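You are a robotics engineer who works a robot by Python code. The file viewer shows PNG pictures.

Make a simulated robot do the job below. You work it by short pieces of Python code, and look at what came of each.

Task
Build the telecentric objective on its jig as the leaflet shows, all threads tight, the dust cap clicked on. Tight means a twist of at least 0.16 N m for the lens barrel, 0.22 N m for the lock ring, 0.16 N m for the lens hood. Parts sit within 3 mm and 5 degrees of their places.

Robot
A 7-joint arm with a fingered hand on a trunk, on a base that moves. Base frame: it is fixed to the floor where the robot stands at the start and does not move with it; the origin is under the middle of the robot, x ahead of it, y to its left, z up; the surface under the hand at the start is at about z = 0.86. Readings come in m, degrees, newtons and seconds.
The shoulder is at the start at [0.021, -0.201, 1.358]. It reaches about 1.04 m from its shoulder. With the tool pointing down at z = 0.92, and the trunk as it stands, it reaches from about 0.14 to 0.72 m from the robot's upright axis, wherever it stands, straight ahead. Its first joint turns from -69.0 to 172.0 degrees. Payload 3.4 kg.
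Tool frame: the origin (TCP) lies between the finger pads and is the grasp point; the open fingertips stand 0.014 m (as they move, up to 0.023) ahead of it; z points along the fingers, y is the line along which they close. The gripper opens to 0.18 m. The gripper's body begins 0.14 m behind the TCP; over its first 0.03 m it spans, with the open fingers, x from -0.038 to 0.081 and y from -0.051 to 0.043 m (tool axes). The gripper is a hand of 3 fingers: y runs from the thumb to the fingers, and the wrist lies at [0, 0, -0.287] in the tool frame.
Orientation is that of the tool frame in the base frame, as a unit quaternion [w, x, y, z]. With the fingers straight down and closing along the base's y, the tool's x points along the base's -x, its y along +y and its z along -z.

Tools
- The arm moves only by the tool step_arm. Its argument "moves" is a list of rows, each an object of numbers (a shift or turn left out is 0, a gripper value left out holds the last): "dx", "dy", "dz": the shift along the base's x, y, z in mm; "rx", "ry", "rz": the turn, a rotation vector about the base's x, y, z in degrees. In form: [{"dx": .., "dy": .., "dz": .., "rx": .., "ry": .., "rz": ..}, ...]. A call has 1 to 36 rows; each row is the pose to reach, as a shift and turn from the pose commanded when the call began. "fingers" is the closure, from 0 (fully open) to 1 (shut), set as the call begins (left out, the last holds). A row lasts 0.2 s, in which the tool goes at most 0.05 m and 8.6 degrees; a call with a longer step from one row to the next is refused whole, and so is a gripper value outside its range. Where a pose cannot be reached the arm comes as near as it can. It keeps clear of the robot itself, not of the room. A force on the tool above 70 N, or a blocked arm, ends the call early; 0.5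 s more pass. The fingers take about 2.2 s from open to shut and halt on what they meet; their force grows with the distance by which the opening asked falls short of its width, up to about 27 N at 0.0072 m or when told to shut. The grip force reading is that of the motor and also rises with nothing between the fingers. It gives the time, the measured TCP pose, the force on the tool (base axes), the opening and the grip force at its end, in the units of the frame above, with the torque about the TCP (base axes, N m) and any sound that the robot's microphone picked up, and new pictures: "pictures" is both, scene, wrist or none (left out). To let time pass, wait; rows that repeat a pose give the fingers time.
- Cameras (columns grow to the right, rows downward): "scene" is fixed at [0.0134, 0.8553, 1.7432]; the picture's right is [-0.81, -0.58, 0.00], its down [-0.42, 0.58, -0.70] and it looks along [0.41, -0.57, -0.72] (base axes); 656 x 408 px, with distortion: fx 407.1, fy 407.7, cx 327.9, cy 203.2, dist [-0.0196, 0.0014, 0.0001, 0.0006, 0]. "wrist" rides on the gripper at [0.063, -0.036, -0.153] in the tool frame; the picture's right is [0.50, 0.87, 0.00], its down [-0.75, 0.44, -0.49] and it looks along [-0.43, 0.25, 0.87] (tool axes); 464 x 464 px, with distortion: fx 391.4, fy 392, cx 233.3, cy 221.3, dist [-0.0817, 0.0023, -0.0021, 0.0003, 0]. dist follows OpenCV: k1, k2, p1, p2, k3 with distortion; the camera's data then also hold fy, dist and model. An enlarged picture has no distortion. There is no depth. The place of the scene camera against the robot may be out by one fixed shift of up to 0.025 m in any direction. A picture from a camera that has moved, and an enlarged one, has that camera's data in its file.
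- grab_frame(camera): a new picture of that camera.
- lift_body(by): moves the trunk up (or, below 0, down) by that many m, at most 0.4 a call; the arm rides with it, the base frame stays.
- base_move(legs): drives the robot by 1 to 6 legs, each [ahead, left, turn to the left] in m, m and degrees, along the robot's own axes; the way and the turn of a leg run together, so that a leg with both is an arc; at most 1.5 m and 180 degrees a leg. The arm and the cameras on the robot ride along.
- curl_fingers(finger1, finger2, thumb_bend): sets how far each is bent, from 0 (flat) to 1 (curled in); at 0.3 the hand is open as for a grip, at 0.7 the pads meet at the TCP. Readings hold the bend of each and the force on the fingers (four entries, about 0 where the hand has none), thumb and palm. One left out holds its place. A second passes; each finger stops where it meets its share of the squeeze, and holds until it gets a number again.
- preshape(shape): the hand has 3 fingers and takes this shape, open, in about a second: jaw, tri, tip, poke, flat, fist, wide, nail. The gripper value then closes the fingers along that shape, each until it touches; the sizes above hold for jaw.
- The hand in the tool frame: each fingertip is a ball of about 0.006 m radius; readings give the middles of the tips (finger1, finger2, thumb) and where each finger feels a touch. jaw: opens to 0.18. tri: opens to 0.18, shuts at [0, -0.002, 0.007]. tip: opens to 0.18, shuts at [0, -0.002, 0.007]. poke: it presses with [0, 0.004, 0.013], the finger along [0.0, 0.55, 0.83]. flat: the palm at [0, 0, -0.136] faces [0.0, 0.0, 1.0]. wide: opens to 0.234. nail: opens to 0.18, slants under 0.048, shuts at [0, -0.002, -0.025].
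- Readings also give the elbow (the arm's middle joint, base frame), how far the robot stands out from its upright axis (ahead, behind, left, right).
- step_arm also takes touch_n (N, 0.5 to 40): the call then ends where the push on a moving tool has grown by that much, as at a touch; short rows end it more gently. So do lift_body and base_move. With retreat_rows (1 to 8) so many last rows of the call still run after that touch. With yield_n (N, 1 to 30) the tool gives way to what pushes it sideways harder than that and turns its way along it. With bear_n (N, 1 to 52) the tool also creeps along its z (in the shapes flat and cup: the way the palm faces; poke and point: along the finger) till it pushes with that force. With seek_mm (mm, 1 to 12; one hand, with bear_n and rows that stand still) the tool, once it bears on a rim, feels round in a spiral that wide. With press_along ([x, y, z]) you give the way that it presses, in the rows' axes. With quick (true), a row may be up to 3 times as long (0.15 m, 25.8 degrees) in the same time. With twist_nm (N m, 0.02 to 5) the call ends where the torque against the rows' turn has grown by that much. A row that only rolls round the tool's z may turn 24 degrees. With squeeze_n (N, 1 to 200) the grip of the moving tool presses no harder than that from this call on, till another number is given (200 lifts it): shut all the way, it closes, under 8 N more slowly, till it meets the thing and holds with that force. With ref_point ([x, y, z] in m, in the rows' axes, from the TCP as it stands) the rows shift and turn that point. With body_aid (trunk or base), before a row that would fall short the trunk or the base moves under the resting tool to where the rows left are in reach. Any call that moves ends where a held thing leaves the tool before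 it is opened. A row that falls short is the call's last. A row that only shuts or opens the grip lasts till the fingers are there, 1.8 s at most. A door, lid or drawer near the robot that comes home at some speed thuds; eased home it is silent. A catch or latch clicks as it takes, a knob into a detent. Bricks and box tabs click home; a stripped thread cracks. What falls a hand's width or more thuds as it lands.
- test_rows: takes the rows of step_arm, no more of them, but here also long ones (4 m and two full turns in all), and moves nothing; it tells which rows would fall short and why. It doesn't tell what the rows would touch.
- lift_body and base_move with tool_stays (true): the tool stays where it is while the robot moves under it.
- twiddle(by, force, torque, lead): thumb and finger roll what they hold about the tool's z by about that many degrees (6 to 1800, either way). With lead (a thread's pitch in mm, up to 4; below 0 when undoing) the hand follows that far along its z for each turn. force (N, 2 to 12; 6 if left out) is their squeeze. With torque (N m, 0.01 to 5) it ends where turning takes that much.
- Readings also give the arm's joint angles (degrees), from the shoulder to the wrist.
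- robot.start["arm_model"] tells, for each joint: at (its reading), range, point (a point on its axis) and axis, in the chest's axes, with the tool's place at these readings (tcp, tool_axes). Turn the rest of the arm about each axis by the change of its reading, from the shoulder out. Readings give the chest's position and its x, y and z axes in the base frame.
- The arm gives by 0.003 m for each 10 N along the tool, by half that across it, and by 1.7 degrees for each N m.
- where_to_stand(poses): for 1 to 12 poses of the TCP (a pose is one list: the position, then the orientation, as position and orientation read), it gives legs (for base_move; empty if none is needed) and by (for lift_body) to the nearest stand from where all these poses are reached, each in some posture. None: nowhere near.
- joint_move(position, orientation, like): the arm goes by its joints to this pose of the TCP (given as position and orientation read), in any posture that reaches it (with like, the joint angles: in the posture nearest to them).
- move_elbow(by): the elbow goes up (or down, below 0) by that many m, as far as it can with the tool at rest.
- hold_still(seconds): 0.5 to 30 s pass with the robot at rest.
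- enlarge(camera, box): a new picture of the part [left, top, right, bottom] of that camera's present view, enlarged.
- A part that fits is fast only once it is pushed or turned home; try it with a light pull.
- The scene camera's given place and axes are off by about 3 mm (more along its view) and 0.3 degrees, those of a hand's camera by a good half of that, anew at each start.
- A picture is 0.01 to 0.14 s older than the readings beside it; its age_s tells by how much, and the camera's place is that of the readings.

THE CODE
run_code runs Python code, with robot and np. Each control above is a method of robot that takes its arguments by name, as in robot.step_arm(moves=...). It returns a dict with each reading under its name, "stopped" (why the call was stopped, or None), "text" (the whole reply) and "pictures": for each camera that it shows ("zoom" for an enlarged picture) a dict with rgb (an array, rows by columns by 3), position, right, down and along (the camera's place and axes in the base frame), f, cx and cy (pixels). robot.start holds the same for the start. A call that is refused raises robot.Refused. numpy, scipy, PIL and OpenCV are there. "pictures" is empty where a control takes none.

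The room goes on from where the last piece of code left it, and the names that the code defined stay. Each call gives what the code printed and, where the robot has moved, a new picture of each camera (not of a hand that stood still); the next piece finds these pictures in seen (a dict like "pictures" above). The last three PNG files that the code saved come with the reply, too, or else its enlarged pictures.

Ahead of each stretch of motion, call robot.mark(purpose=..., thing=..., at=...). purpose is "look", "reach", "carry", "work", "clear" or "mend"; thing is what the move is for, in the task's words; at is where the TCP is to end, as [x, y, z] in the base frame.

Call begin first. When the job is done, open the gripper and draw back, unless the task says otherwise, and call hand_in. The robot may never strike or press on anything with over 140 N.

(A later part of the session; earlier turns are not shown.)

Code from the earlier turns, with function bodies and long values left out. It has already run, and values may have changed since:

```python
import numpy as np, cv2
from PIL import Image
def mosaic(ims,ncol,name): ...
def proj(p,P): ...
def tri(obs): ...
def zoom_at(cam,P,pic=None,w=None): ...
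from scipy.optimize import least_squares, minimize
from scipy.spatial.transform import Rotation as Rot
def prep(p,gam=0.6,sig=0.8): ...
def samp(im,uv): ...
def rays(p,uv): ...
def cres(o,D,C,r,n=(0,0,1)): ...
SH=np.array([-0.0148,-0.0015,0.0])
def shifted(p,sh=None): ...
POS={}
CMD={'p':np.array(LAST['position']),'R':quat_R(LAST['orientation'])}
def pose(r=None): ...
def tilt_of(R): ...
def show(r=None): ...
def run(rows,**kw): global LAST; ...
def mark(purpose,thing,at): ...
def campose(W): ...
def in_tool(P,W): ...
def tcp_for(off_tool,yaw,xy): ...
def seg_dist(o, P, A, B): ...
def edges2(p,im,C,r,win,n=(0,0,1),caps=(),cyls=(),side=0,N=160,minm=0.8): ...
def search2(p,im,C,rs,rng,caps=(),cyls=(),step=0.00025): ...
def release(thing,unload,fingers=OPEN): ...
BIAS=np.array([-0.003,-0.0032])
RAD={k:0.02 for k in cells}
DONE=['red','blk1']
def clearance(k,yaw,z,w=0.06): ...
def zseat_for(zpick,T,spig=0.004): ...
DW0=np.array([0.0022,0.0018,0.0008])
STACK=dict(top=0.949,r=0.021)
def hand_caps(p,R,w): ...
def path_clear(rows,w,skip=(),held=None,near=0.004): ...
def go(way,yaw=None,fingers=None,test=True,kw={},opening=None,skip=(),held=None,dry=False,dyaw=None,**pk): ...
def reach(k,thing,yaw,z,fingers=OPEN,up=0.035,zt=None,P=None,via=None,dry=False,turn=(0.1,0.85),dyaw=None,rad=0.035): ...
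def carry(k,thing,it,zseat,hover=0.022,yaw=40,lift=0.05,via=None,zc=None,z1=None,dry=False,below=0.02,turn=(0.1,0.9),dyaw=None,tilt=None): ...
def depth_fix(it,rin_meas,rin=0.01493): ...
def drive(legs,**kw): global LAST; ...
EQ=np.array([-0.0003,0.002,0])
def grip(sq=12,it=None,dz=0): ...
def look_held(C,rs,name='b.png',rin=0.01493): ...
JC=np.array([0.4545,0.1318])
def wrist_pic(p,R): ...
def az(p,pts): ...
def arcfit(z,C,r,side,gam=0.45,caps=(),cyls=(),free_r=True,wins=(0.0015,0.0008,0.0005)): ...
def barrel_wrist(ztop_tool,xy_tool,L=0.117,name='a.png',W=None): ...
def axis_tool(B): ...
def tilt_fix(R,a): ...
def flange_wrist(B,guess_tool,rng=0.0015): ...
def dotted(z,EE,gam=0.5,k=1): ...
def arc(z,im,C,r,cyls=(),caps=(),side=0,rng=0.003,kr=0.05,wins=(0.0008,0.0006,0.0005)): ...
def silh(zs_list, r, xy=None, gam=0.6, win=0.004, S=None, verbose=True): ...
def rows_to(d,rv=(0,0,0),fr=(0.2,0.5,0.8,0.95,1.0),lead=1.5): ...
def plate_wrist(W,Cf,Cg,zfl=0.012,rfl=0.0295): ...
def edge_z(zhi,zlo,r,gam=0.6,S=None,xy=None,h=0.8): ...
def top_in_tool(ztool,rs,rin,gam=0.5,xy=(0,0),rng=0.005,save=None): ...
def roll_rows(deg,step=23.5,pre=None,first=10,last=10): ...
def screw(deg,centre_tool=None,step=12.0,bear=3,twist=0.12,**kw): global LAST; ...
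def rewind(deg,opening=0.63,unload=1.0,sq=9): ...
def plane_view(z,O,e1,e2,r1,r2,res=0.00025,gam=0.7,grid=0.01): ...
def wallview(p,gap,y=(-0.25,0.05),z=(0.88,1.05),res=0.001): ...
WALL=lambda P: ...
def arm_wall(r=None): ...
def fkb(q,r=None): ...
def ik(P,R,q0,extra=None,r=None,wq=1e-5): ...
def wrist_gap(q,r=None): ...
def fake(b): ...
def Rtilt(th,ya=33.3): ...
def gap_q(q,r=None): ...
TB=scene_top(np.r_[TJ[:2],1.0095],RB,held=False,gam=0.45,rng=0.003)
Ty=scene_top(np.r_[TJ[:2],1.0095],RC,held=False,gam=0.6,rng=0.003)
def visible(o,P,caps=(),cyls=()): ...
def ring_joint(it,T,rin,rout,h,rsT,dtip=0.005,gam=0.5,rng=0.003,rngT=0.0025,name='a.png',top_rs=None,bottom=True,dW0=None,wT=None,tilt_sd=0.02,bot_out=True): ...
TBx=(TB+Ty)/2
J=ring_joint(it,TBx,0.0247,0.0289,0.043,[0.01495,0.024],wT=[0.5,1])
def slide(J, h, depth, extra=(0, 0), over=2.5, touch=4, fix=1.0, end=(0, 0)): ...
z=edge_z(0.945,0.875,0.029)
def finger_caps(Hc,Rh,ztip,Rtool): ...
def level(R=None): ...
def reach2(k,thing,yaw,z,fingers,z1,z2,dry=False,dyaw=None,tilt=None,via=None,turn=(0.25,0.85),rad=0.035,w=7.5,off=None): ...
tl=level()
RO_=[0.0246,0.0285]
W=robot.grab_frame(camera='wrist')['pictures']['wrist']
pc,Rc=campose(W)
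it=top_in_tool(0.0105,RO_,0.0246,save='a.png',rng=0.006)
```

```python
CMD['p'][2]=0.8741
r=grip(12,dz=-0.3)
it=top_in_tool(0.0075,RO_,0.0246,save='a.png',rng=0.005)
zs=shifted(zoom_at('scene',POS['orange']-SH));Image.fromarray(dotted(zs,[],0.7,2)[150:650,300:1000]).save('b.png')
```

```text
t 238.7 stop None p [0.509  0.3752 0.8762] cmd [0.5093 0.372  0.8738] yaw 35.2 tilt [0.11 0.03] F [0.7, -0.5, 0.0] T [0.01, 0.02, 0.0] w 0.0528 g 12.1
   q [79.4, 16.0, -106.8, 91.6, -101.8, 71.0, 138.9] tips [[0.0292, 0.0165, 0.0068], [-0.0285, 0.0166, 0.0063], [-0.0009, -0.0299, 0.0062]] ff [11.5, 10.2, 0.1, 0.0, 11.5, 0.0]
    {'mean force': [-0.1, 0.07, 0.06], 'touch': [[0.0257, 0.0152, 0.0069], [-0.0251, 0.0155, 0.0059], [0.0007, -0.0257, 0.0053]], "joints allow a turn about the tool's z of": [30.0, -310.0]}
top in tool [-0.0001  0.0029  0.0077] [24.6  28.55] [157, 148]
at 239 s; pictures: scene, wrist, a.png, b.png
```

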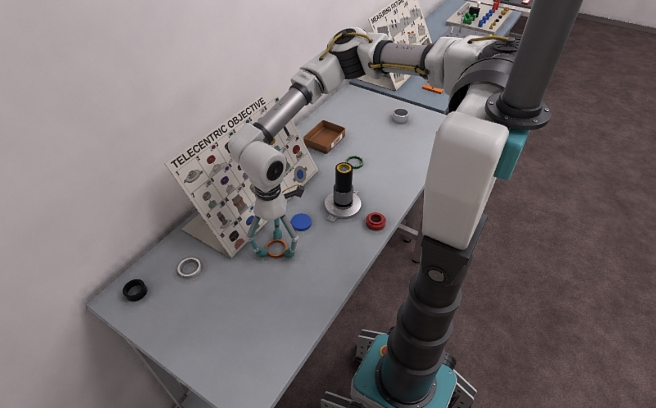

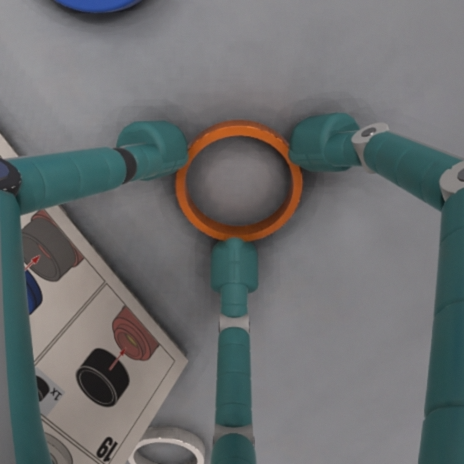

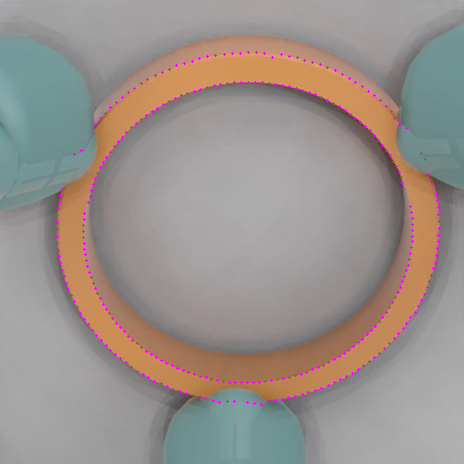

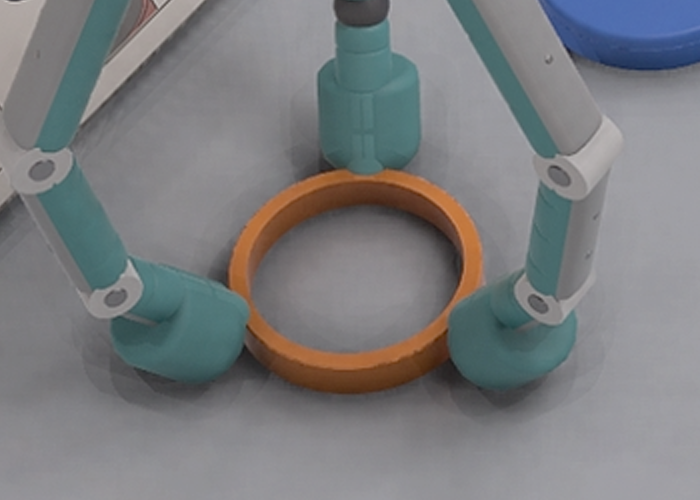

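```python
def carry2(k,thing,it,zh,zend,z1,yaw=40,via=None,below=0.017,dry=False,dyaw=None,turn=(0.15,0.9),up=0.022,w=7.5):
    xy=tcp_for(it,yaw,JC);p=CMD['p']
    if not dry: mark('carry',thing,[xy[0],xy[1],zend])
    return go([[p[0],p[1],z1]]+(via or [])+[[xy[0],xy[1],zh+up],[xy[0],xy[1],zh]],yaw=yaw,dyaw=dyaw,turn=turn,rad=0.035,opening=2*RAD[k]-0.004,skip=(k,),held=(RAD[k],below),dry=dry,w=w)
JC=np.array([0.4558,0.1322])
r=carry2('orange','orange ring',it,1.037,0.950,0.98,via=[[0.48,0.26,1.055]])
J=ring_joint(it,TBx,0.0246,0.0289,0.009,[0.01495,0.0239],wT=[0.4,1],dtip=0.002)
```

```text
clear mm [(28, 'stack'), (32, 'cap'), (47, 'leaflet')] rows 13
t 241.7 stop None p [0.457  0.1324 1.0373] cmd [0.4576 0.1299 1.037 ] yaw 40.0 tilt [ 0.15 -0.07] F [-0.4, -0.6, -0.2] T [-0.03, 0.02, -0.01] w 0.0528 g 11.8
   q [94.4, 59.1, -101.7, 126.4, -93.4, 82.5, 122.1] tips [[0.0292, 0.0165, 0.0068], [-0.0273, 0.0166, 0.0061], [-0.0009, -0.0299, 0.0062]] ff [11.3, 10.0, 0.1, 0.1, 11.5, 0.1]
    {'touch': [[0.0262, 0.0147, 0.0068], [-0.0255, 0.0145, 0.0065], [0.0012, -0.0256, 0.0063]], "joints allow a turn about the tool's z of": [50.0, -290.0]}
top-target [ 0.17 -0.72 24.48] mouth-target [ 0.24 -0.74 15.48] tilt [-0.45  0.15] dW [1.7 0.9 0.7] res 0.036
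   r [('H', -0.009, np.float64(24.63)), ('H', -0.009, np.float64(28.78)), ('H', 0, np.float64(24.52)), ('H', 0, np.float64(28.41)), ('T', 0, np.float64(15.04)), ('T', 0, np.float64(23.48))] n [154, 138, 127, 93, 159, 80, 72, 46, 29] in tool [0.0001 0.0027 0.0073] hand tilt [ 0.12 -0.12]
at 242 s; pictures: scene, wrist, a.png
```

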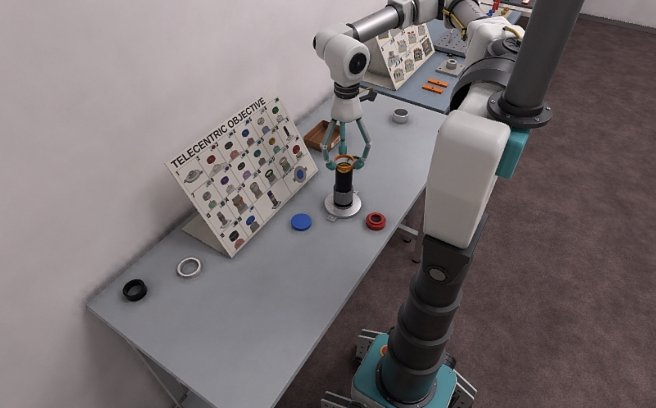

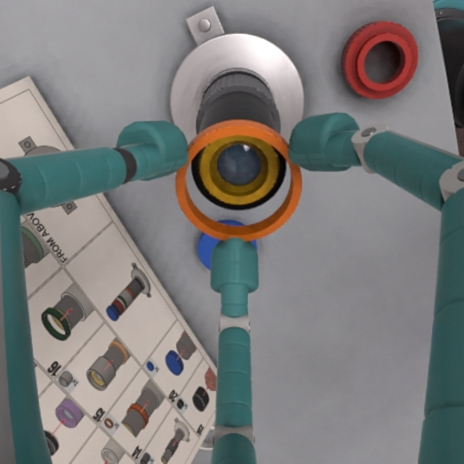

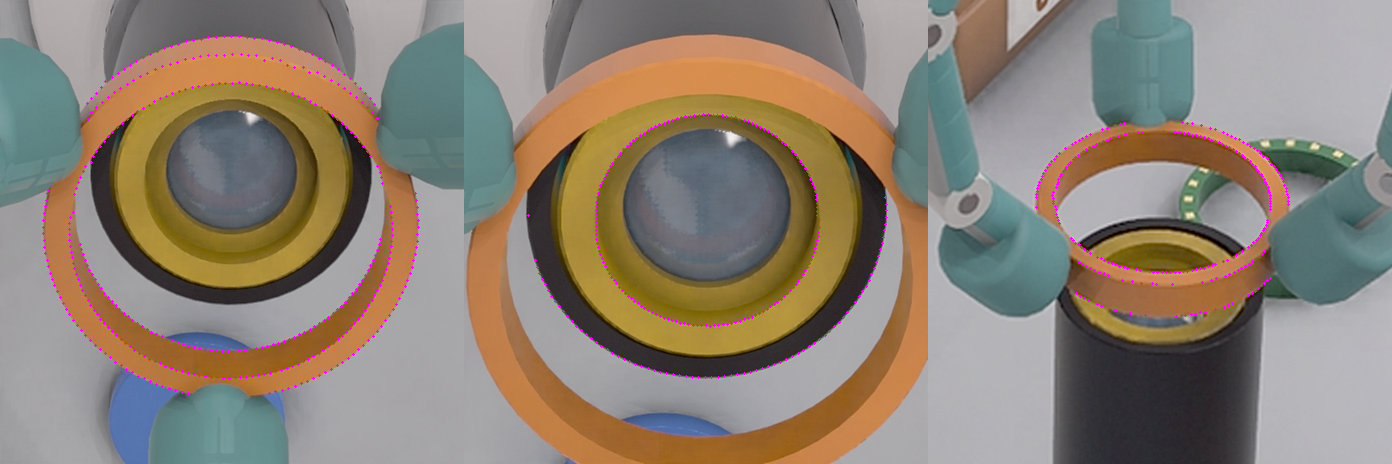

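```python
r=slide(J,0.009,72.9,extra=(-0.1,-0.4),fix=0.0,touch=3.5)
z=edge_z(0.955,0.92,0.029);Image.fromarray(dotted(z,[],0.6,2)).save('a.png')
```

```text
t 246.9 stop stopped in row 14: the force on the tool changed by as much as was asked; the commanded pose now lies on the row's line, as far along as the tool got p [0.456  0.1332 0.9517] cmd [0.456  0.1332 0.9517] yaw 39.9 tilt [ 0.19 -0.18] F [-0.5, 0.3, 1.1] T [-0.02, 0.0, 0.0] w 0.0527 g 12.4
   q [86.1, 56.9, -106.4, 123.0, -103.4, 75.0, 122.9] tips [[0.0277, 0.0163, 0.0062], [-0.0283, 0.0157, 0.0063], [0.0005, -0.0301, 0.0072]] ff [12.0, 10.9, 0.0, 0.0, 11.6, 0.0]
    {'touch': [[0.0261, 0.0138, 0.0062], [-0.0252, 0.0138, 0.0059], [0.0007, -0.0269, 0.0059]], "joints allow a turn about the tool's z of": [50.0, -300.0], 'stopped in row 14': "the force on the tool changed by as much as was asked; the commanded pose now lies on the row's line, as far along as the tool got"}
went 85.6 of 88.4
edges [(0.9514, 12.3), (0.9478, 4.7), (0.9376, 6.7)]
at 247 s; pictures: scene, wrist, a.png
```

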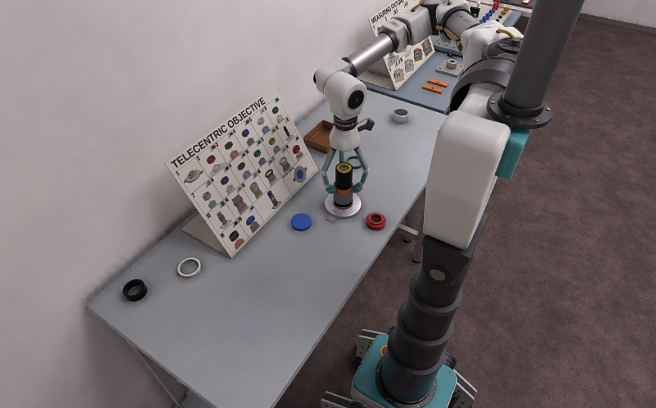

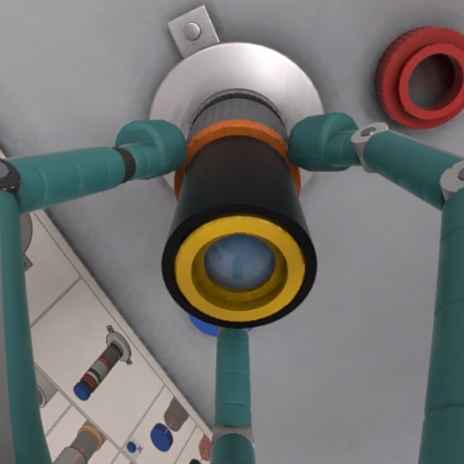

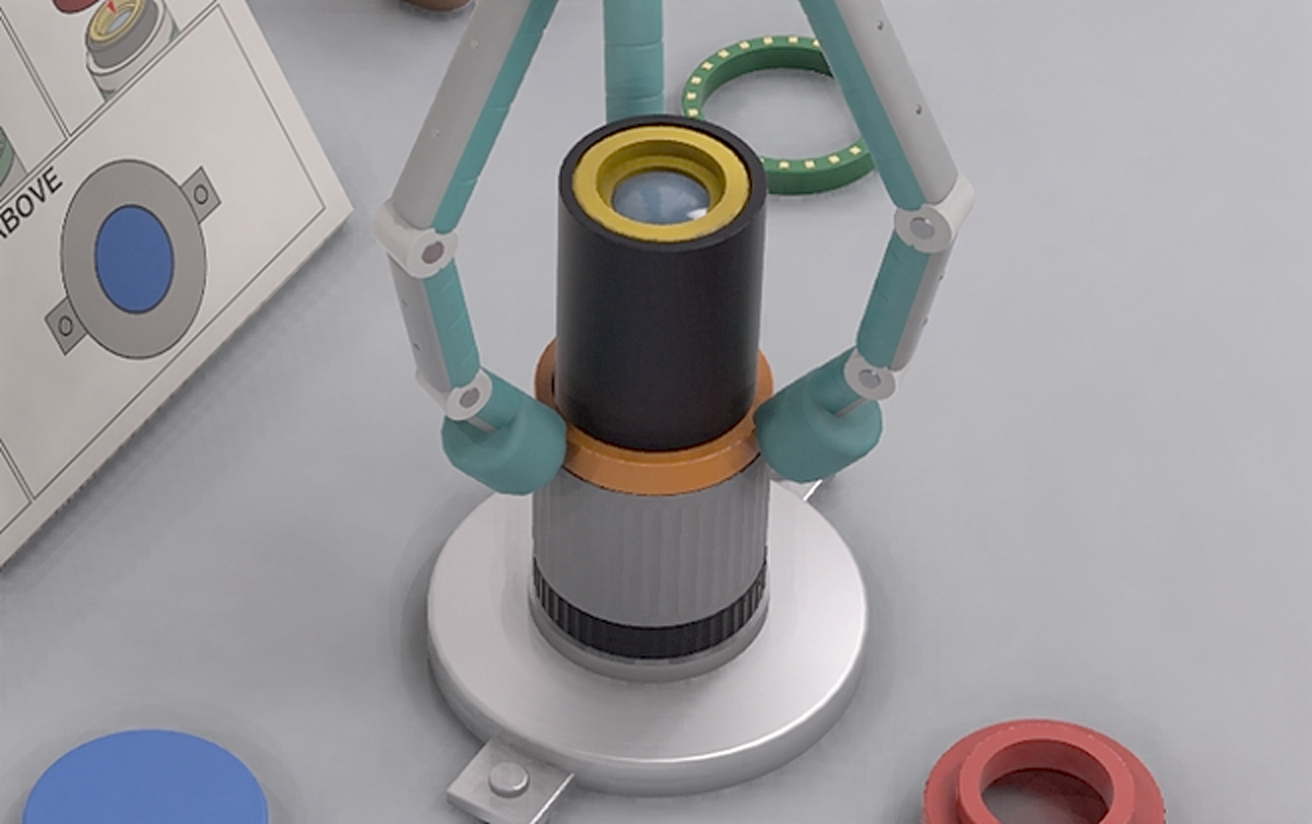

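```python
DONE.append('orange')
def sync_z():
    pc=campose(robot.grab_frame(camera='wrist')['pictures']['wrist'])[0];z=((pose()[0][2]-0.0012)+(pc[2]-0.0018))/2
    print('z sync mm %.1f'%((z-CMD['p'][2])*1000),'xy',((pc-CMD['p'])*1000).round(1));CMD['p'][2]=z
r=release('orange ring',0.5,fingers=0.57);sync_z()
z=edge_z(0.955,0.92,0.029)
r=reach2('sleeve','silver sleeve',40,0.8945,0.57,1.06,0.96,via=[[0.475,0.01,1.05]])
RSl=[0.0246,0.0291]
it=top_in_tool(0.002,RSl,0.0246,save='a.png',rng=0.006,gam=0.8)
```

```text
t 248.5 stop None p [0.4556 0.1337 0.952 ] cmd [0.4572 0.1303 0.9519] yaw 39.9 tilt [ 0.19 -0.18] F [-0.7, 0.1, -0.2] T [0.03, -0.02, 0.02] w 0.077 g 0.1
   q [86.1, 56.9, -106.4, 123.1, -103.4, 75.1, 123.1] tips [[0.0391, 0.0233, 0.0068], [-0.0389, 0.0225, 0.0071], [0.0004, -0.0456, 0.0069]] ff [0.1, 0.1, 0.0, 0.0, 0.2, 0.0]
    {"joints allow a turn about the tool's z of": [50.0, -300.0]}
z sync mm -1.7 xy [-0.2  2.4 -0.5]
edges [(0.9512, 14.5), (0.9476, 5.6), (0.9374, 6.0)]
clear mm [(19, 'stack'), (64, 'jig'), (67, 'lock')] rows 20
t 253.7 stop None p [ 0.5309 -0.3637  0.8953] cmd [ 0.5322 -0.3673  0.8945] yaw 39.9 tilt [ 0.19 -0.18] F [0.4, 0.4, 0.2] T [-0.03, -0.02, 0.02] w 0.077 g 0.1
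   q [76.7, 85.5, -106.5, 65.0, -77.8, 62.2, 31.5] tips [[0.0391, 0.0233, 0.0068], [-0.0389, 0.0225, 0.0071], [0.0004, -0.0456, 0.0069]] ff [0.1, 0.1, 0.1, 0.0, 0.0, 0.0]
    {"joints allow a turn about the tool's z of": [140.0, -200.0]}
top in tool [-0.002  -0.0006  0.0043] [24.6  29.41] [160, 156]
at 254 s; pictures: scene, wrist, a.png
```

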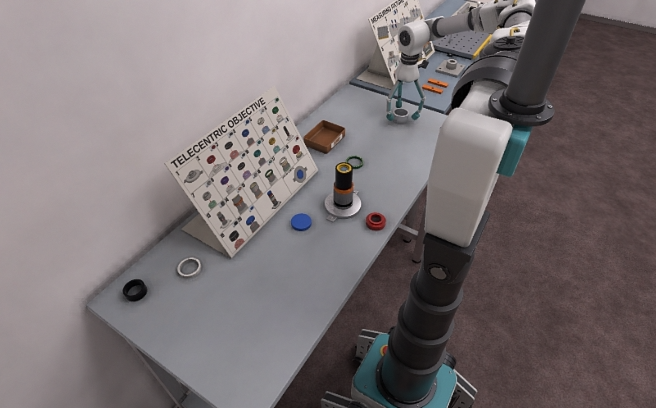

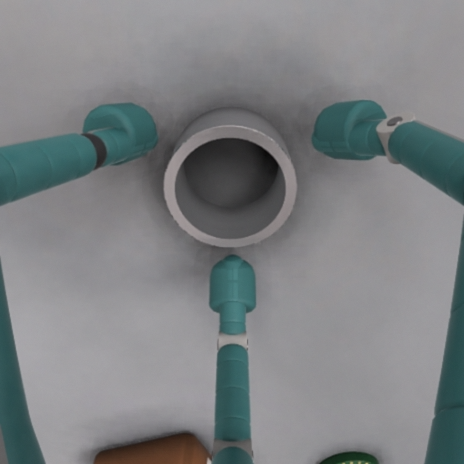

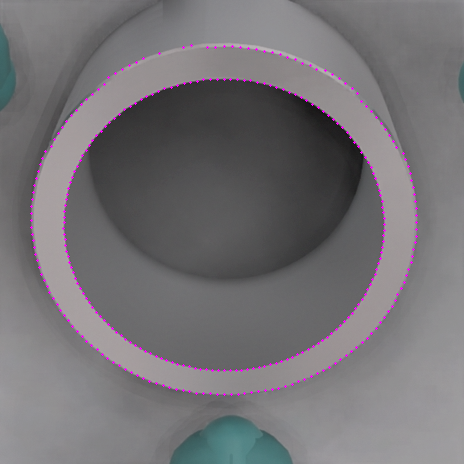

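```python
def height_in_hand(it,rin,lo,hi,gam=0.5):
    W=robot.grab_frame(camera='wrist')['pictures']['wrist'];pc,Rc=campose(W);C=pc+Rc.apply(it);o=np.array(W['position'])
    z=zoom_at('wrist',C,W,170);im=prep(z,gam);a0=np.arctan2(o[1]-C[1],o[0]-C[0])+np.pi;th=a0+np.linspace(-0.6,0.6,40);dzs=np.arange(lo,hi,0.0002)
    V=np.array([samp(im,proj(z,np.stack([C[0]+rin*np.cos(th),C[1]+rin*np.sin(th),np.full(40,C[2]-dz)],1))) for dz in dzs])
    G=np.median(np.linalg.norm(np.gradient(V,axis=0),axis=-1),axis=1);print('height',dzs[G.argmax()].round(4));return dzs[G.argmax()]
hS=height_in_hand(it,0.0246,0.02,0.05)
r=grip(14,it,dz=-2)
it=top_in_tool(0.0023,RSl,0.0246,rng=0.005,gam=0.8)
assert min(r['finger forces'][i] for i in (0,1,4))>5
zp=CMD['p'][2]
r=carry2('sleeve','silver sleeve',it,zp+(1.009+0.02-0.860),zp+0.0865,0.99,via=[[0.48,-0.02,1.08]],below=0.036)
J=ring_joint(it,TBx,0.0246,0.0296,hS,[0.01495,0.0239],wT=[0.4,1],dtip=0.007,gam=0.7)
```

```text
height 0.0324
t 255.3 stop None p [ 0.5339 -0.3654  0.8944] cmd [ 0.5351 -0.3682  0.8925] yaw 39.9 tilt [ 0.19 -0.18] F [-0.5, -0.7, 0.4] T [0.01, -0.02, 0.01] w 0.0544 g 13.5
   q [76.4, 84.9, -106.6, 64.1, -77.4, 62.0, 31.1] tips [[0.029, 0.0182, 0.0062], [-0.0289, 0.0174, 0.0069], [0.0001, -0.0315, 0.0053]] ff [12.6, 12.5, 0.0, 0.0, 13.6, 0.0]
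    {'mean force': [0.07, -0.21, 0.0], 'touch': [[0.0268, 0.0166, 0.0068], [-0.0261, 0.0147, 0.0075], [0.0011, -0.0273, 0.0061]], "joints allow a turn about the tool's z of": [140.0, -200.0]}
top in tool [-0.0004  0.0028  0.0021] [24.6  29.37] [160, 153]
clear mm [(33, 'stack'), (146, 'tray0'), (149, 'led')] rows 19
t 260.4 stop None p [0.4566 0.1322 1.0633] cmd [0.4573 0.1298 1.0615] yaw 40.0 tilt [0.07 0.15] F [-0.2, -0.4, -1.3] T [-0.01, 0.0, 0.0] w 0.0543 g 13.9
   q [89.6, 60.0, -92.5, 126.8, -92.2, 87.9, 121.5] tips [[0.0287, 0.0168, 0.0063], [-0.0277, 0.0173, 0.0069], [0.0001, -0.0315, 0.0053]] ff [12.8, 11.7, 0.1, 0.0, 13.3, 0.0]
    {'touch': [[0.026, 0.0143, 0.0076], [-0.0256, 0.0151, 0.0069], [0.0009, -0.0278, 0.0059]], "joints allow a turn about the tool's z of": [50.0, -290.0]}
top-target [ 0.43 -0.26 54.72] mouth-target [ 0.5  -0.43 22.32] tilt [-0.12  0.31] dW [3.  3.1 0.8] res 0.027
   r [('H', np.float64(-0.03239999999999993), np.float64(24.36)), ('H', np.float64(-0.03239999999999993), np.float64(29.67)), ('H', 0, np.float64(24.47)), ('H', 0, np.float64(29.35)), ('T', 0, np.float64(15.55)), ('T', 0, np.float64(23.92))] n [158, 152, 137, 88, 75, 71, 68, 52, 18] in tool [-0.0002  0.0022  0.0011] hand tilt [ 0.1  -0.01]
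at 260 s; pictures: scene, wrist, a.png
```

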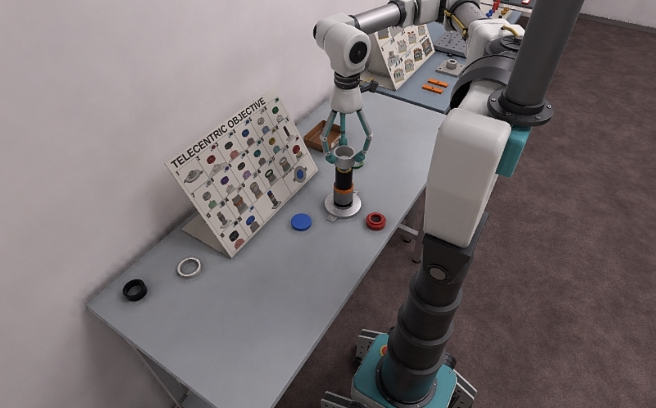

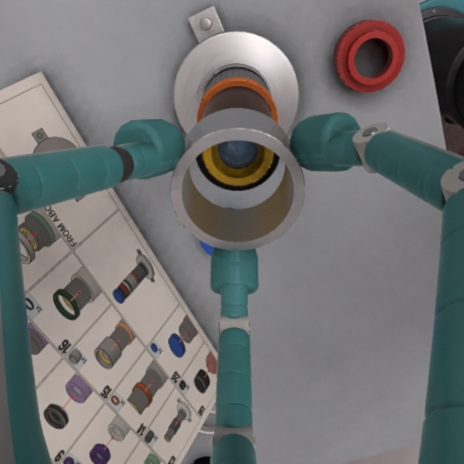

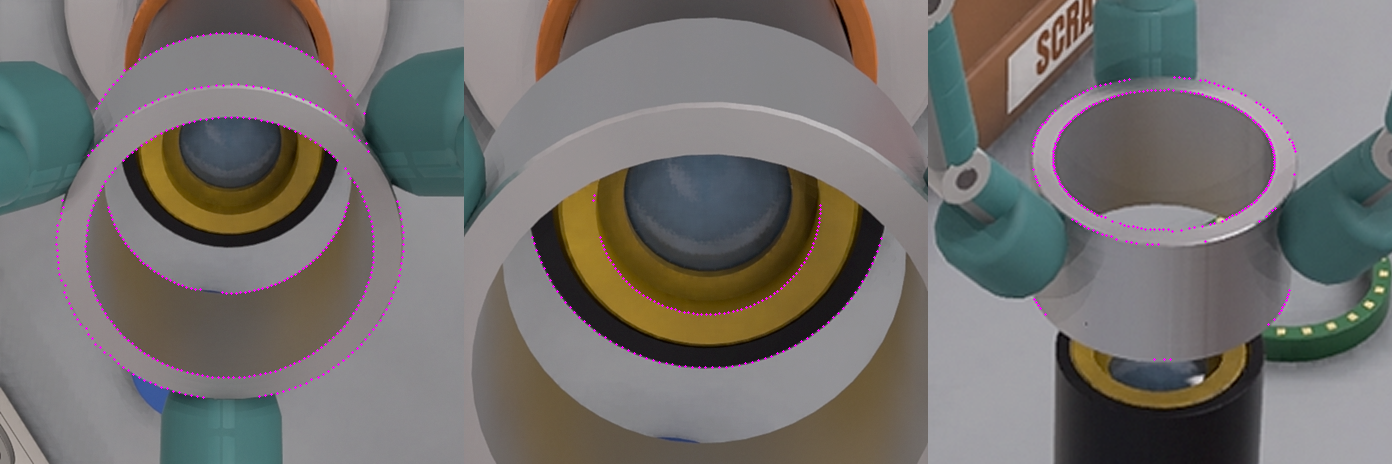

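```python
r=slide(J,hS,62.5,extra=(-0.05,-0.1),fix=0.0,touch=3.5)
z=edge_z(0.99,0.925,0.0293);Image.fromarray(dotted(z,[],0.6,2)).save('a.png')
```

```text
t 265.2 stop stopped in row 14: the force on the tool changed by as much as was asked; the commanded pose now lies on the row's line, as far along as the tool got p [0.456  0.1332 0.9796] cmd [0.456  0.1332 0.9796] yaw 40.0 tilt [0.07 0.15] F [-0.4, 0.5, 1.4] T [0.0, 0.02, 0.02] w 0.0547 g 14.3
   q [82.8, 58.8, -98.2, 124.5, -101.7, 80.4, 121.8] tips [[0.0287, 0.0168, 0.0063], [-0.0285, 0.0163, 0.0058], [0.0005, -0.0325, 0.0062]] ff [13.5, 12.9, 0.0, 0.0, 13.9, 0.1]
    {'touch': [[0.0264, 0.0151, 0.0069], [-0.026, 0.014, 0.006], [0.0011, -0.0283, 0.0055]], "joints allow a turn about the tool's z of": [50.0, -290.0], 'stopped in row 14': "the force on the tool changed by as much as was asked; the commanded pose now lies on the row's line, as far along as the tool got"}
went 83.7 of 84.8
edges [(0.9856, 12.7), (0.9813, 18.4), (0.9468, 9.3), (0.9379, 6.7)]
at 265 s; pictures: scene, wrist, a.png
```

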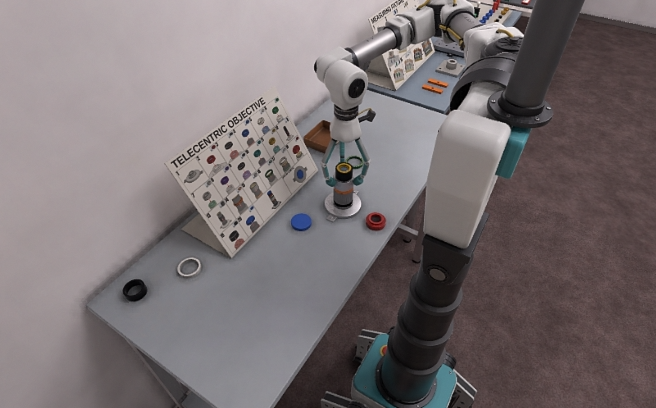

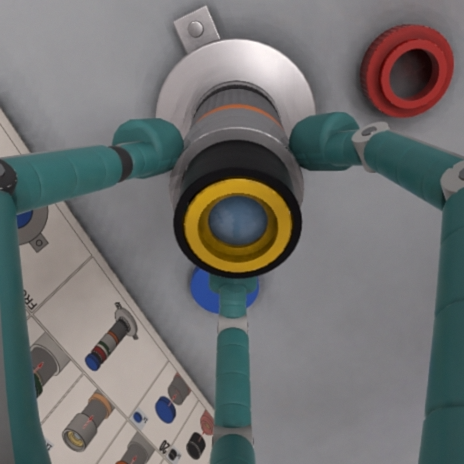

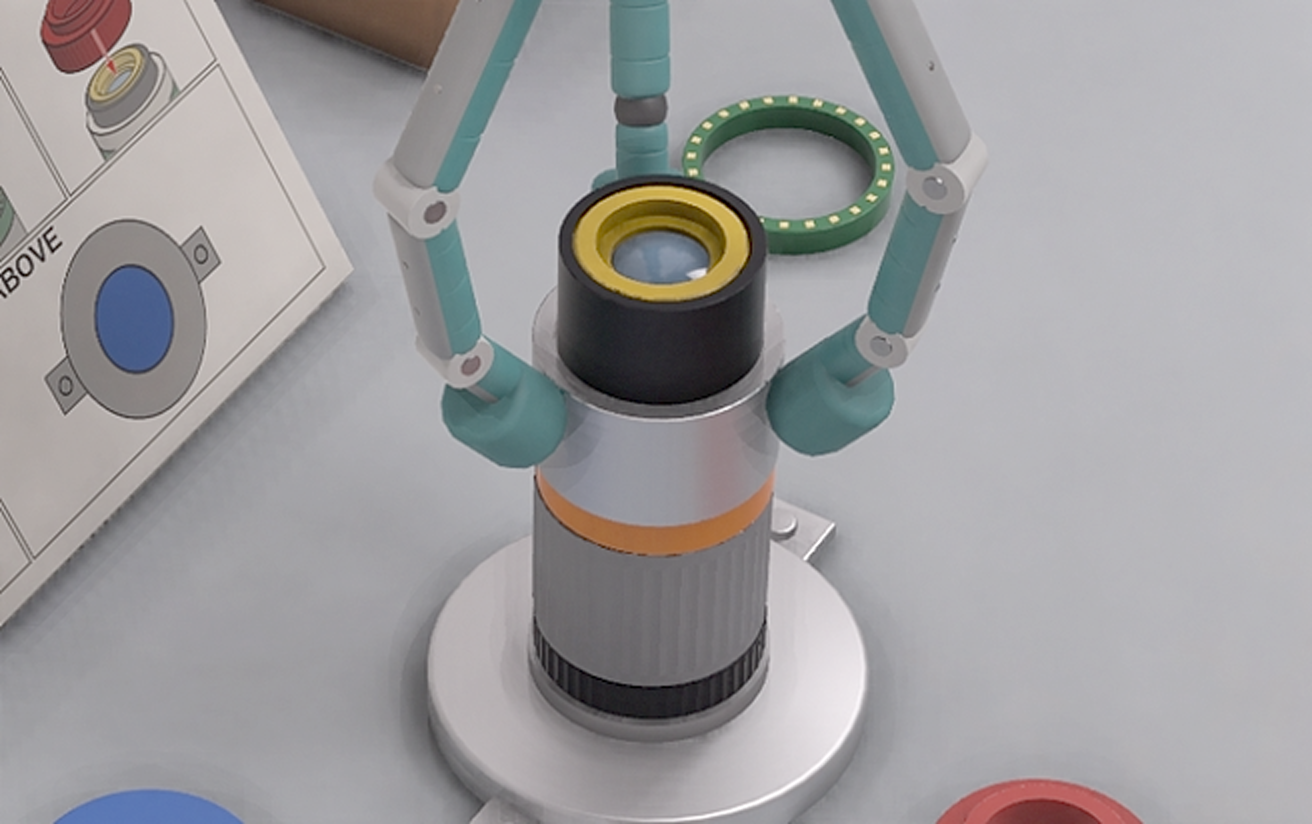

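```python
DONE.append('sleeve');STACK['r']=0.028
r=release('silver sleeve',0.5,fingers=0.57);sync_z()
r=reach2('led','green LED ring',35,0.876,0.57,1.055,1.0,via=[[0.505,0.01,1.045]])
RL=[0.0246,0.0291]
it=top_in_tool(0.0095,RL,0.0246,save='a.png',rng=0.006,gam=0.5)
hL=height_in_hand(it,0.0246,0.004,0.015)
print(campose(robot.grab_frame(camera='wrist')['pictures']['wrist'])[0])
```

```text
t 266.8 stop None p [0.4558 0.1332 0.9795] cmd [0.4567 0.1301 0.9783] yaw 40.0 tilt [0.07 0.15] F [0.1, 0.7, -0.1] T [0.01, 0.04, 0.01] w 0.0768 g 0.0
   q [82.7, 58.7, -98.1, 124.5, -101.7, 80.5, 121.9] tips [[0.039, 0.0222, 0.0072], [-0.0385, 0.0226, 0.0073], [-0.0004, -0.0453, 0.0066]] ff [0.0, 0.0, 0.0, 0.0, 0.0, 0.1]
    {"joints allow a turn about the tool's z of": [50.0, -290.0]}
z sync mm 0.3 xy [0.9 2.3 2.5]
clear mm [(14, 'stack'), (48, 'leaflet'), (52, 'tray3')] rows 13
t 269.8 stop None p [ 0.5347 -0.0513  0.8773] cmd [ 0.5341 -0.0545  0.876 ] yaw 35.0 tilt [0.07 0.14] F [-0.3, -0.2, 0.1] T [0.01, -0.02, -0.01] w 0.0768 g 0.0
   q [74.7, 73.0, -102.1, 100.9, -100.6, 64.7, 90.5] tips [[0.039, 0.0222, 0.0072], [-0.0385, 0.0226, 0.0073], [-0.0004, -0.0453, 0.0066]] ff [0.0, 0.0, 0.0, 0.0, 0.0, 0.1]
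    {"joints allow a turn about the tool's z of": [80.0, -260.0]}
top in tool [-0.0006  0.0008  0.0102] [24.6  29.49] [158, 159]
height 0.008
[ 0.53354344 -0.0517092   0.87663057]
at 270 s; pictures: scene, wrist, a.png
```

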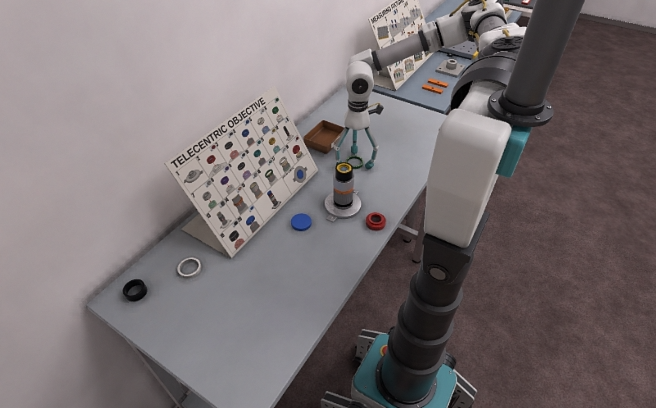

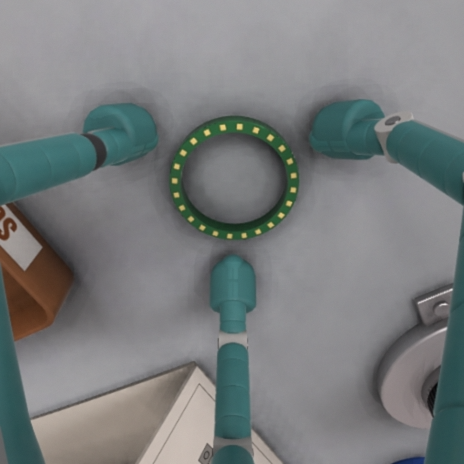

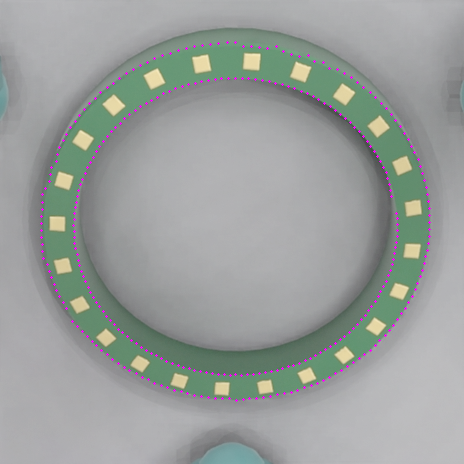

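```python
c0=CMD['p'].copy();R0=CMD['R']
r=run([dict(dz=-1.2),dict(dz=-2.2),dict(dz=-3.0)],touch_n=2.5)
if r['stopped']: CMD['p']=c0-[0,0,0.0024];CMD['R']=R0
it=top_in_tool(0.008,RL,0.0246,rng=0.004,gam=0.5)
```

```text
t 270.8 stop None p [ 0.5335 -0.0513  0.8756] cmd [ 0.5341 -0.0545  0.873 ] yaw 35.0 tilt [0.07 0.14] F [0.2, 0.5, 1.6] T [0.04, -0.02, 0.03] w 0.0768 g 0.1
   q [74.5, 72.9, -102.1, 100.8, -100.7, 64.4, 90.5] tips [[0.039, 0.0222, 0.0072], [-0.0393, 0.022, 0.007], [-0.0004, -0.0453, 0.0066]] ff [0.0, 0.9, 0.0, 0.0, 0.0, 0.0]
    {'touch': [None, [-0.0397, 0.0232, 0.0153], None], "joints allow a turn about the tool's z of": [80.0, -260.0]}
top in tool [-0.0008  0.0004  0.0079] [24.6  29.48] [159, 155]
at 271 s; pictures: scene, wrist, 666_zoom.png
```

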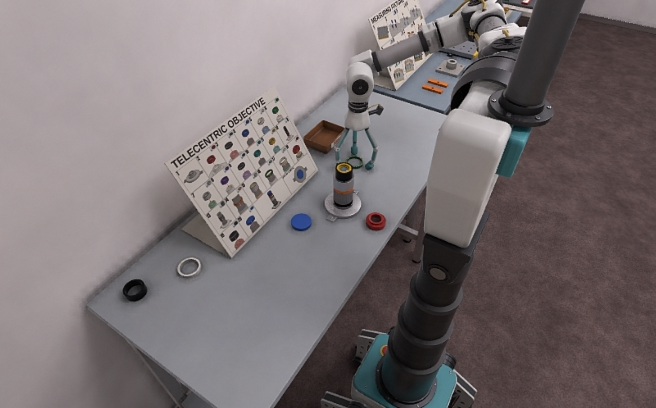

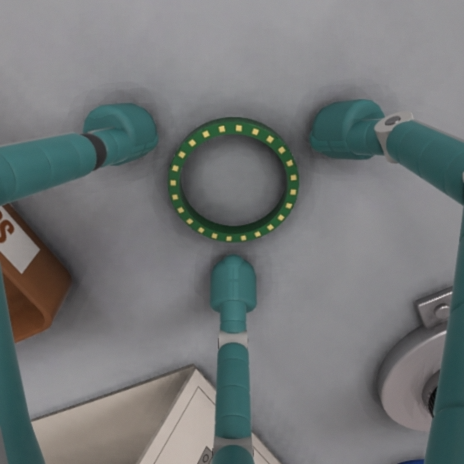

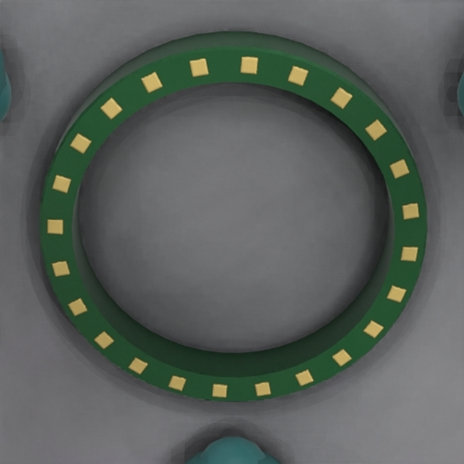

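```python
r=grip(11)
it=top_in_tool(0.008,RL,0.0246,rng=0.004,gam=0.5,save='a.png')
```

```text
t 272.0 stop None p [ 0.5336 -0.0515  0.8756] cmd [ 0.5341 -0.0545  0.873 ] yaw 35.0 tilt [0.04 0.25] F [-0.3, 0.9, 0.6] T [0.03, -0.03, 0.02] w 0.0538 g 11.0
   q [74.5, 72.9, -102.1, 100.7, -100.7, 64.4, 90.4] tips [[0.0302, 0.0166, 0.0071], [-0.0299, 0.0177, 0.0064], [0.0, -0.0309, 0.0069]] ff [3.5, 4.3, 0.0, 0.0, 3.6, 0.1]
    {'mean force': [-0.51, 0.36, 1.39], 'touch': [[0.0263, 0.0147, 0.0079], [-0.0265, 0.0162, 0.0081], [-0.0007, -0.0269, 0.0069]], "joints allow a turn about the tool's z of": [80.0, -260.0]}
top in tool [-0.0005  0.0032  0.0081] [24.6  29.43] [159, 147]
at 272 s; pictures: scene, wrist, a.png
```

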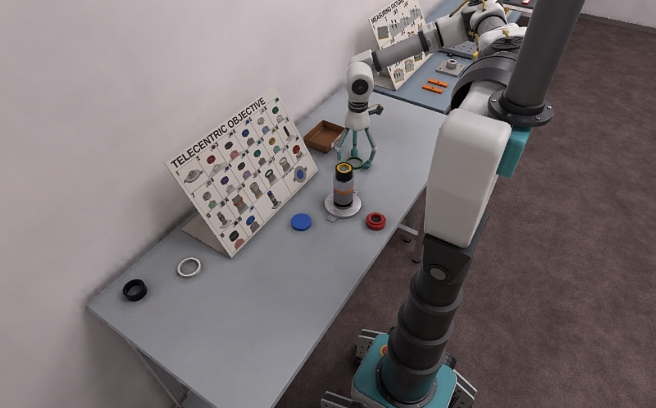

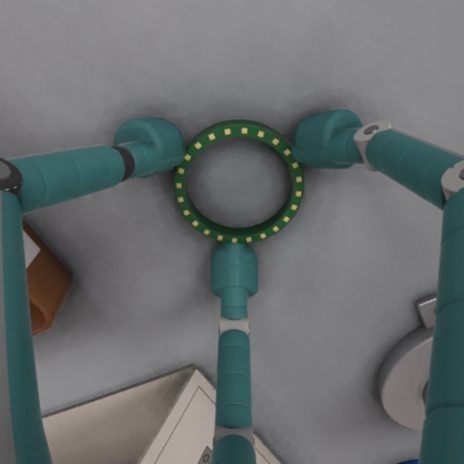

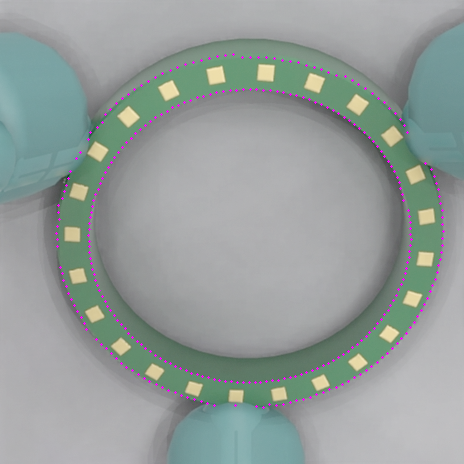

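```python
r=robot.hold_still(seconds=0.5);LAST=r;show(r)
```

```text
t 272.5 stop None p [ 0.5336 -0.0514  0.8754] cmd [ 0.5341 -0.0545  0.873 ] yaw 35.0 tilt [0.04 0.25] F [0.8, 0.2, 0.9] T [-0.01, 0.01, 0.01] w 0.053 g 11.0
   q [74.5, 72.9, -102.1, 100.7, -100.7, 64.3, 90.4] tips [[0.029, 0.0171, 0.0073], [-0.0299, 0.0173, 0.0067], [0.0004, -0.0305, 0.0066]] ff [9.8, 10.6, 0.0, 0.0, 10.3, 0.1]
    {'mean force': [-0.29, 0.07, 0.81], 'touch': [[0.0255, 0.0149, 0.0062], [-0.027, 0.0154, 0.0078], [-0.0012, -0.0274, 0.0069]]}
at 273 s; pictures: scene, wrist
```

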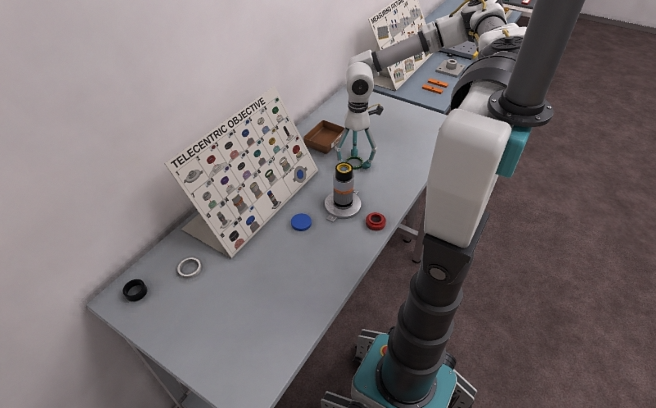

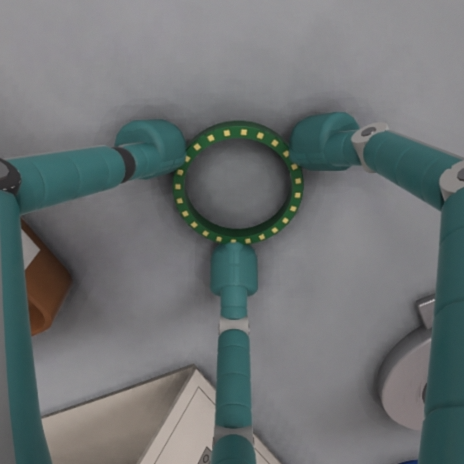

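```python
it=top_in_tool(0.008,RL,0.0246,rng=0.004,gam=0.5)
JC=np.array([0.4553,0.1322])
r=carry2('led','green LED ring',it,1.037,0.994,1.02,via=[[0.505,0.02,1.055]])
J=ring_joint(it,TBx,0.0245,0.0297,0.0083,[0.01495,0.0239],wT=[0.4,1],dtip=0.002)
```

```text
top in tool [-0.0011  0.003   0.0077] [24.6  29.47] [160, 144]
clear mm [(27, 'stack'), (58, 'leaflet'), (58, 'tray4')] rows 13
t 275.7 stop None p [0.4555 0.1321 1.0379] cmd [0.4564 0.1292 1.037 ] yaw 40.0 tilt [0.14 0.29] F [-0.4, -0.4, -0.9] T [0.0, 0.03, 0.0] w 0.053 g 11.8
   q [87.2, 60.2, -94.0, 126.6, -95.4, 85.5, 121.5] tips [[0.029, 0.0171, 0.0073], [-0.0299, 0.0173, 0.0067], [0.0005, -0.0307, 0.0073]] ff [9.1, 10.6, 0.0, 0.0, 10.9, 0.1]
    {'touch': [[0.0265, 0.0149, 0.0072], [-0.0267, 0.0145, 0.0063], [-0.0016, -0.0271, 0.0074]], "joints allow a turn about the tool's z of": [50.0, -290.0]}
top-target [ 0.28 -0.91 23.73] mouth-target [ 0.33 -0.93 15.43] tilt [-0.34  0.1 ] dW [ 3.  -0.3  0.1] res 0.033
   r [('H', -0.0083, np.float64(24.78)), ('H', -0.0083, np.float64(29.67)), ('H', 0, np.float64(24.56)), ('H', 0, np.float64(29.41)), ('T', 0, np.float64(15.01)), ('T', 0, np.float64(23.42))] n [158, 137, 126, 85, 159, 80, 72, 46, 32] in tool [-0.0011  0.0028  0.0071] hand tilt [0.17 0.32]
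at 276 s; pictures: scene, wrist, a.png
```

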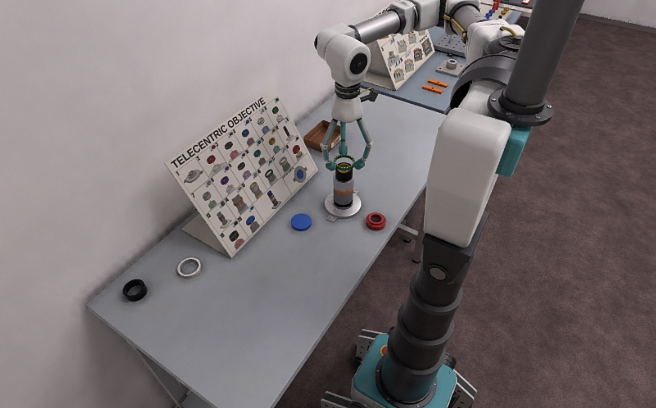

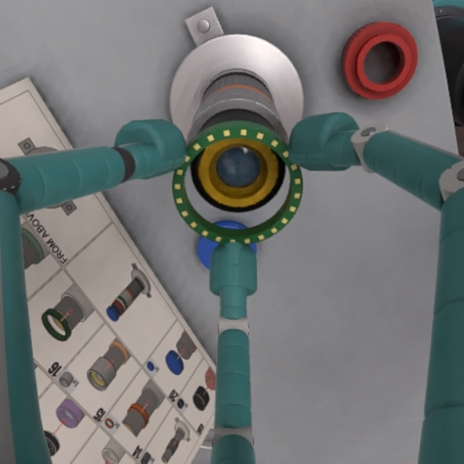

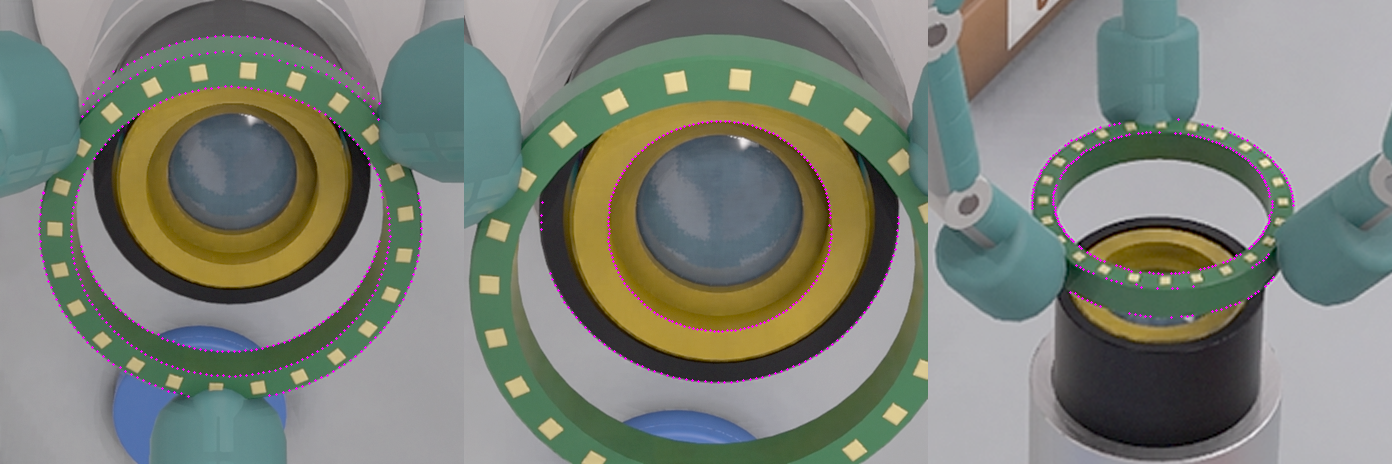

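```python
r=slide(J,0.0083,28.5,extra=(-0.1,-0.4),fix=0.0,touch=3.5,over=2.0)
z=edge_z(1.0,0.97,0.0296);Image.fromarray(dotted(z,[],0.6,2)).save('a.png')
```

```text
t 279.6 stop stopped in row 12: the force on the tool changed by as much as was asked; the commanded pose now lies on the row's line, as far along as the tool got p [0.4557 0.1332 0.994 ] cmd [0.4557 0.1332 0.994 ] yaw 39.9 tilt [0.18 0.19] F [0.5, -1.4, 1.2] T [0.0, -0.02, -0.01] w 0.0535 g 11.6
   q [82.5, 59.3, -95.9, 125.3, -100.8, 82.0, 121.8] tips [[0.029, 0.0163, 0.0071], [-0.0299, 0.0173, 0.0067], [0.0005, -0.0307, 0.0073]] ff [9.8, 10.7, 0.0, 0.0, 11.6, 0.0]
    {'touch': [[0.0254, 0.015, 0.0073], [-0.0271, 0.0149, 0.0074], [-0.0009, -0.0281, 0.0072]], "joints allow a turn about the tool's z of": [50.0, -290.0], 'stopped in row 12': "the force on the tool changed by as much as was asked; the commanded pose now lies on the row's line, as far along as the tool got"}
went 43.9 of 43.9
edges [(0.9937, 13.5), (0.9913, 2.1), (0.9897, 5.7), (0.9882, 2.4), (0.9804, 14.8)]
at 280 s; pictures: scene, wrist, a.png
```

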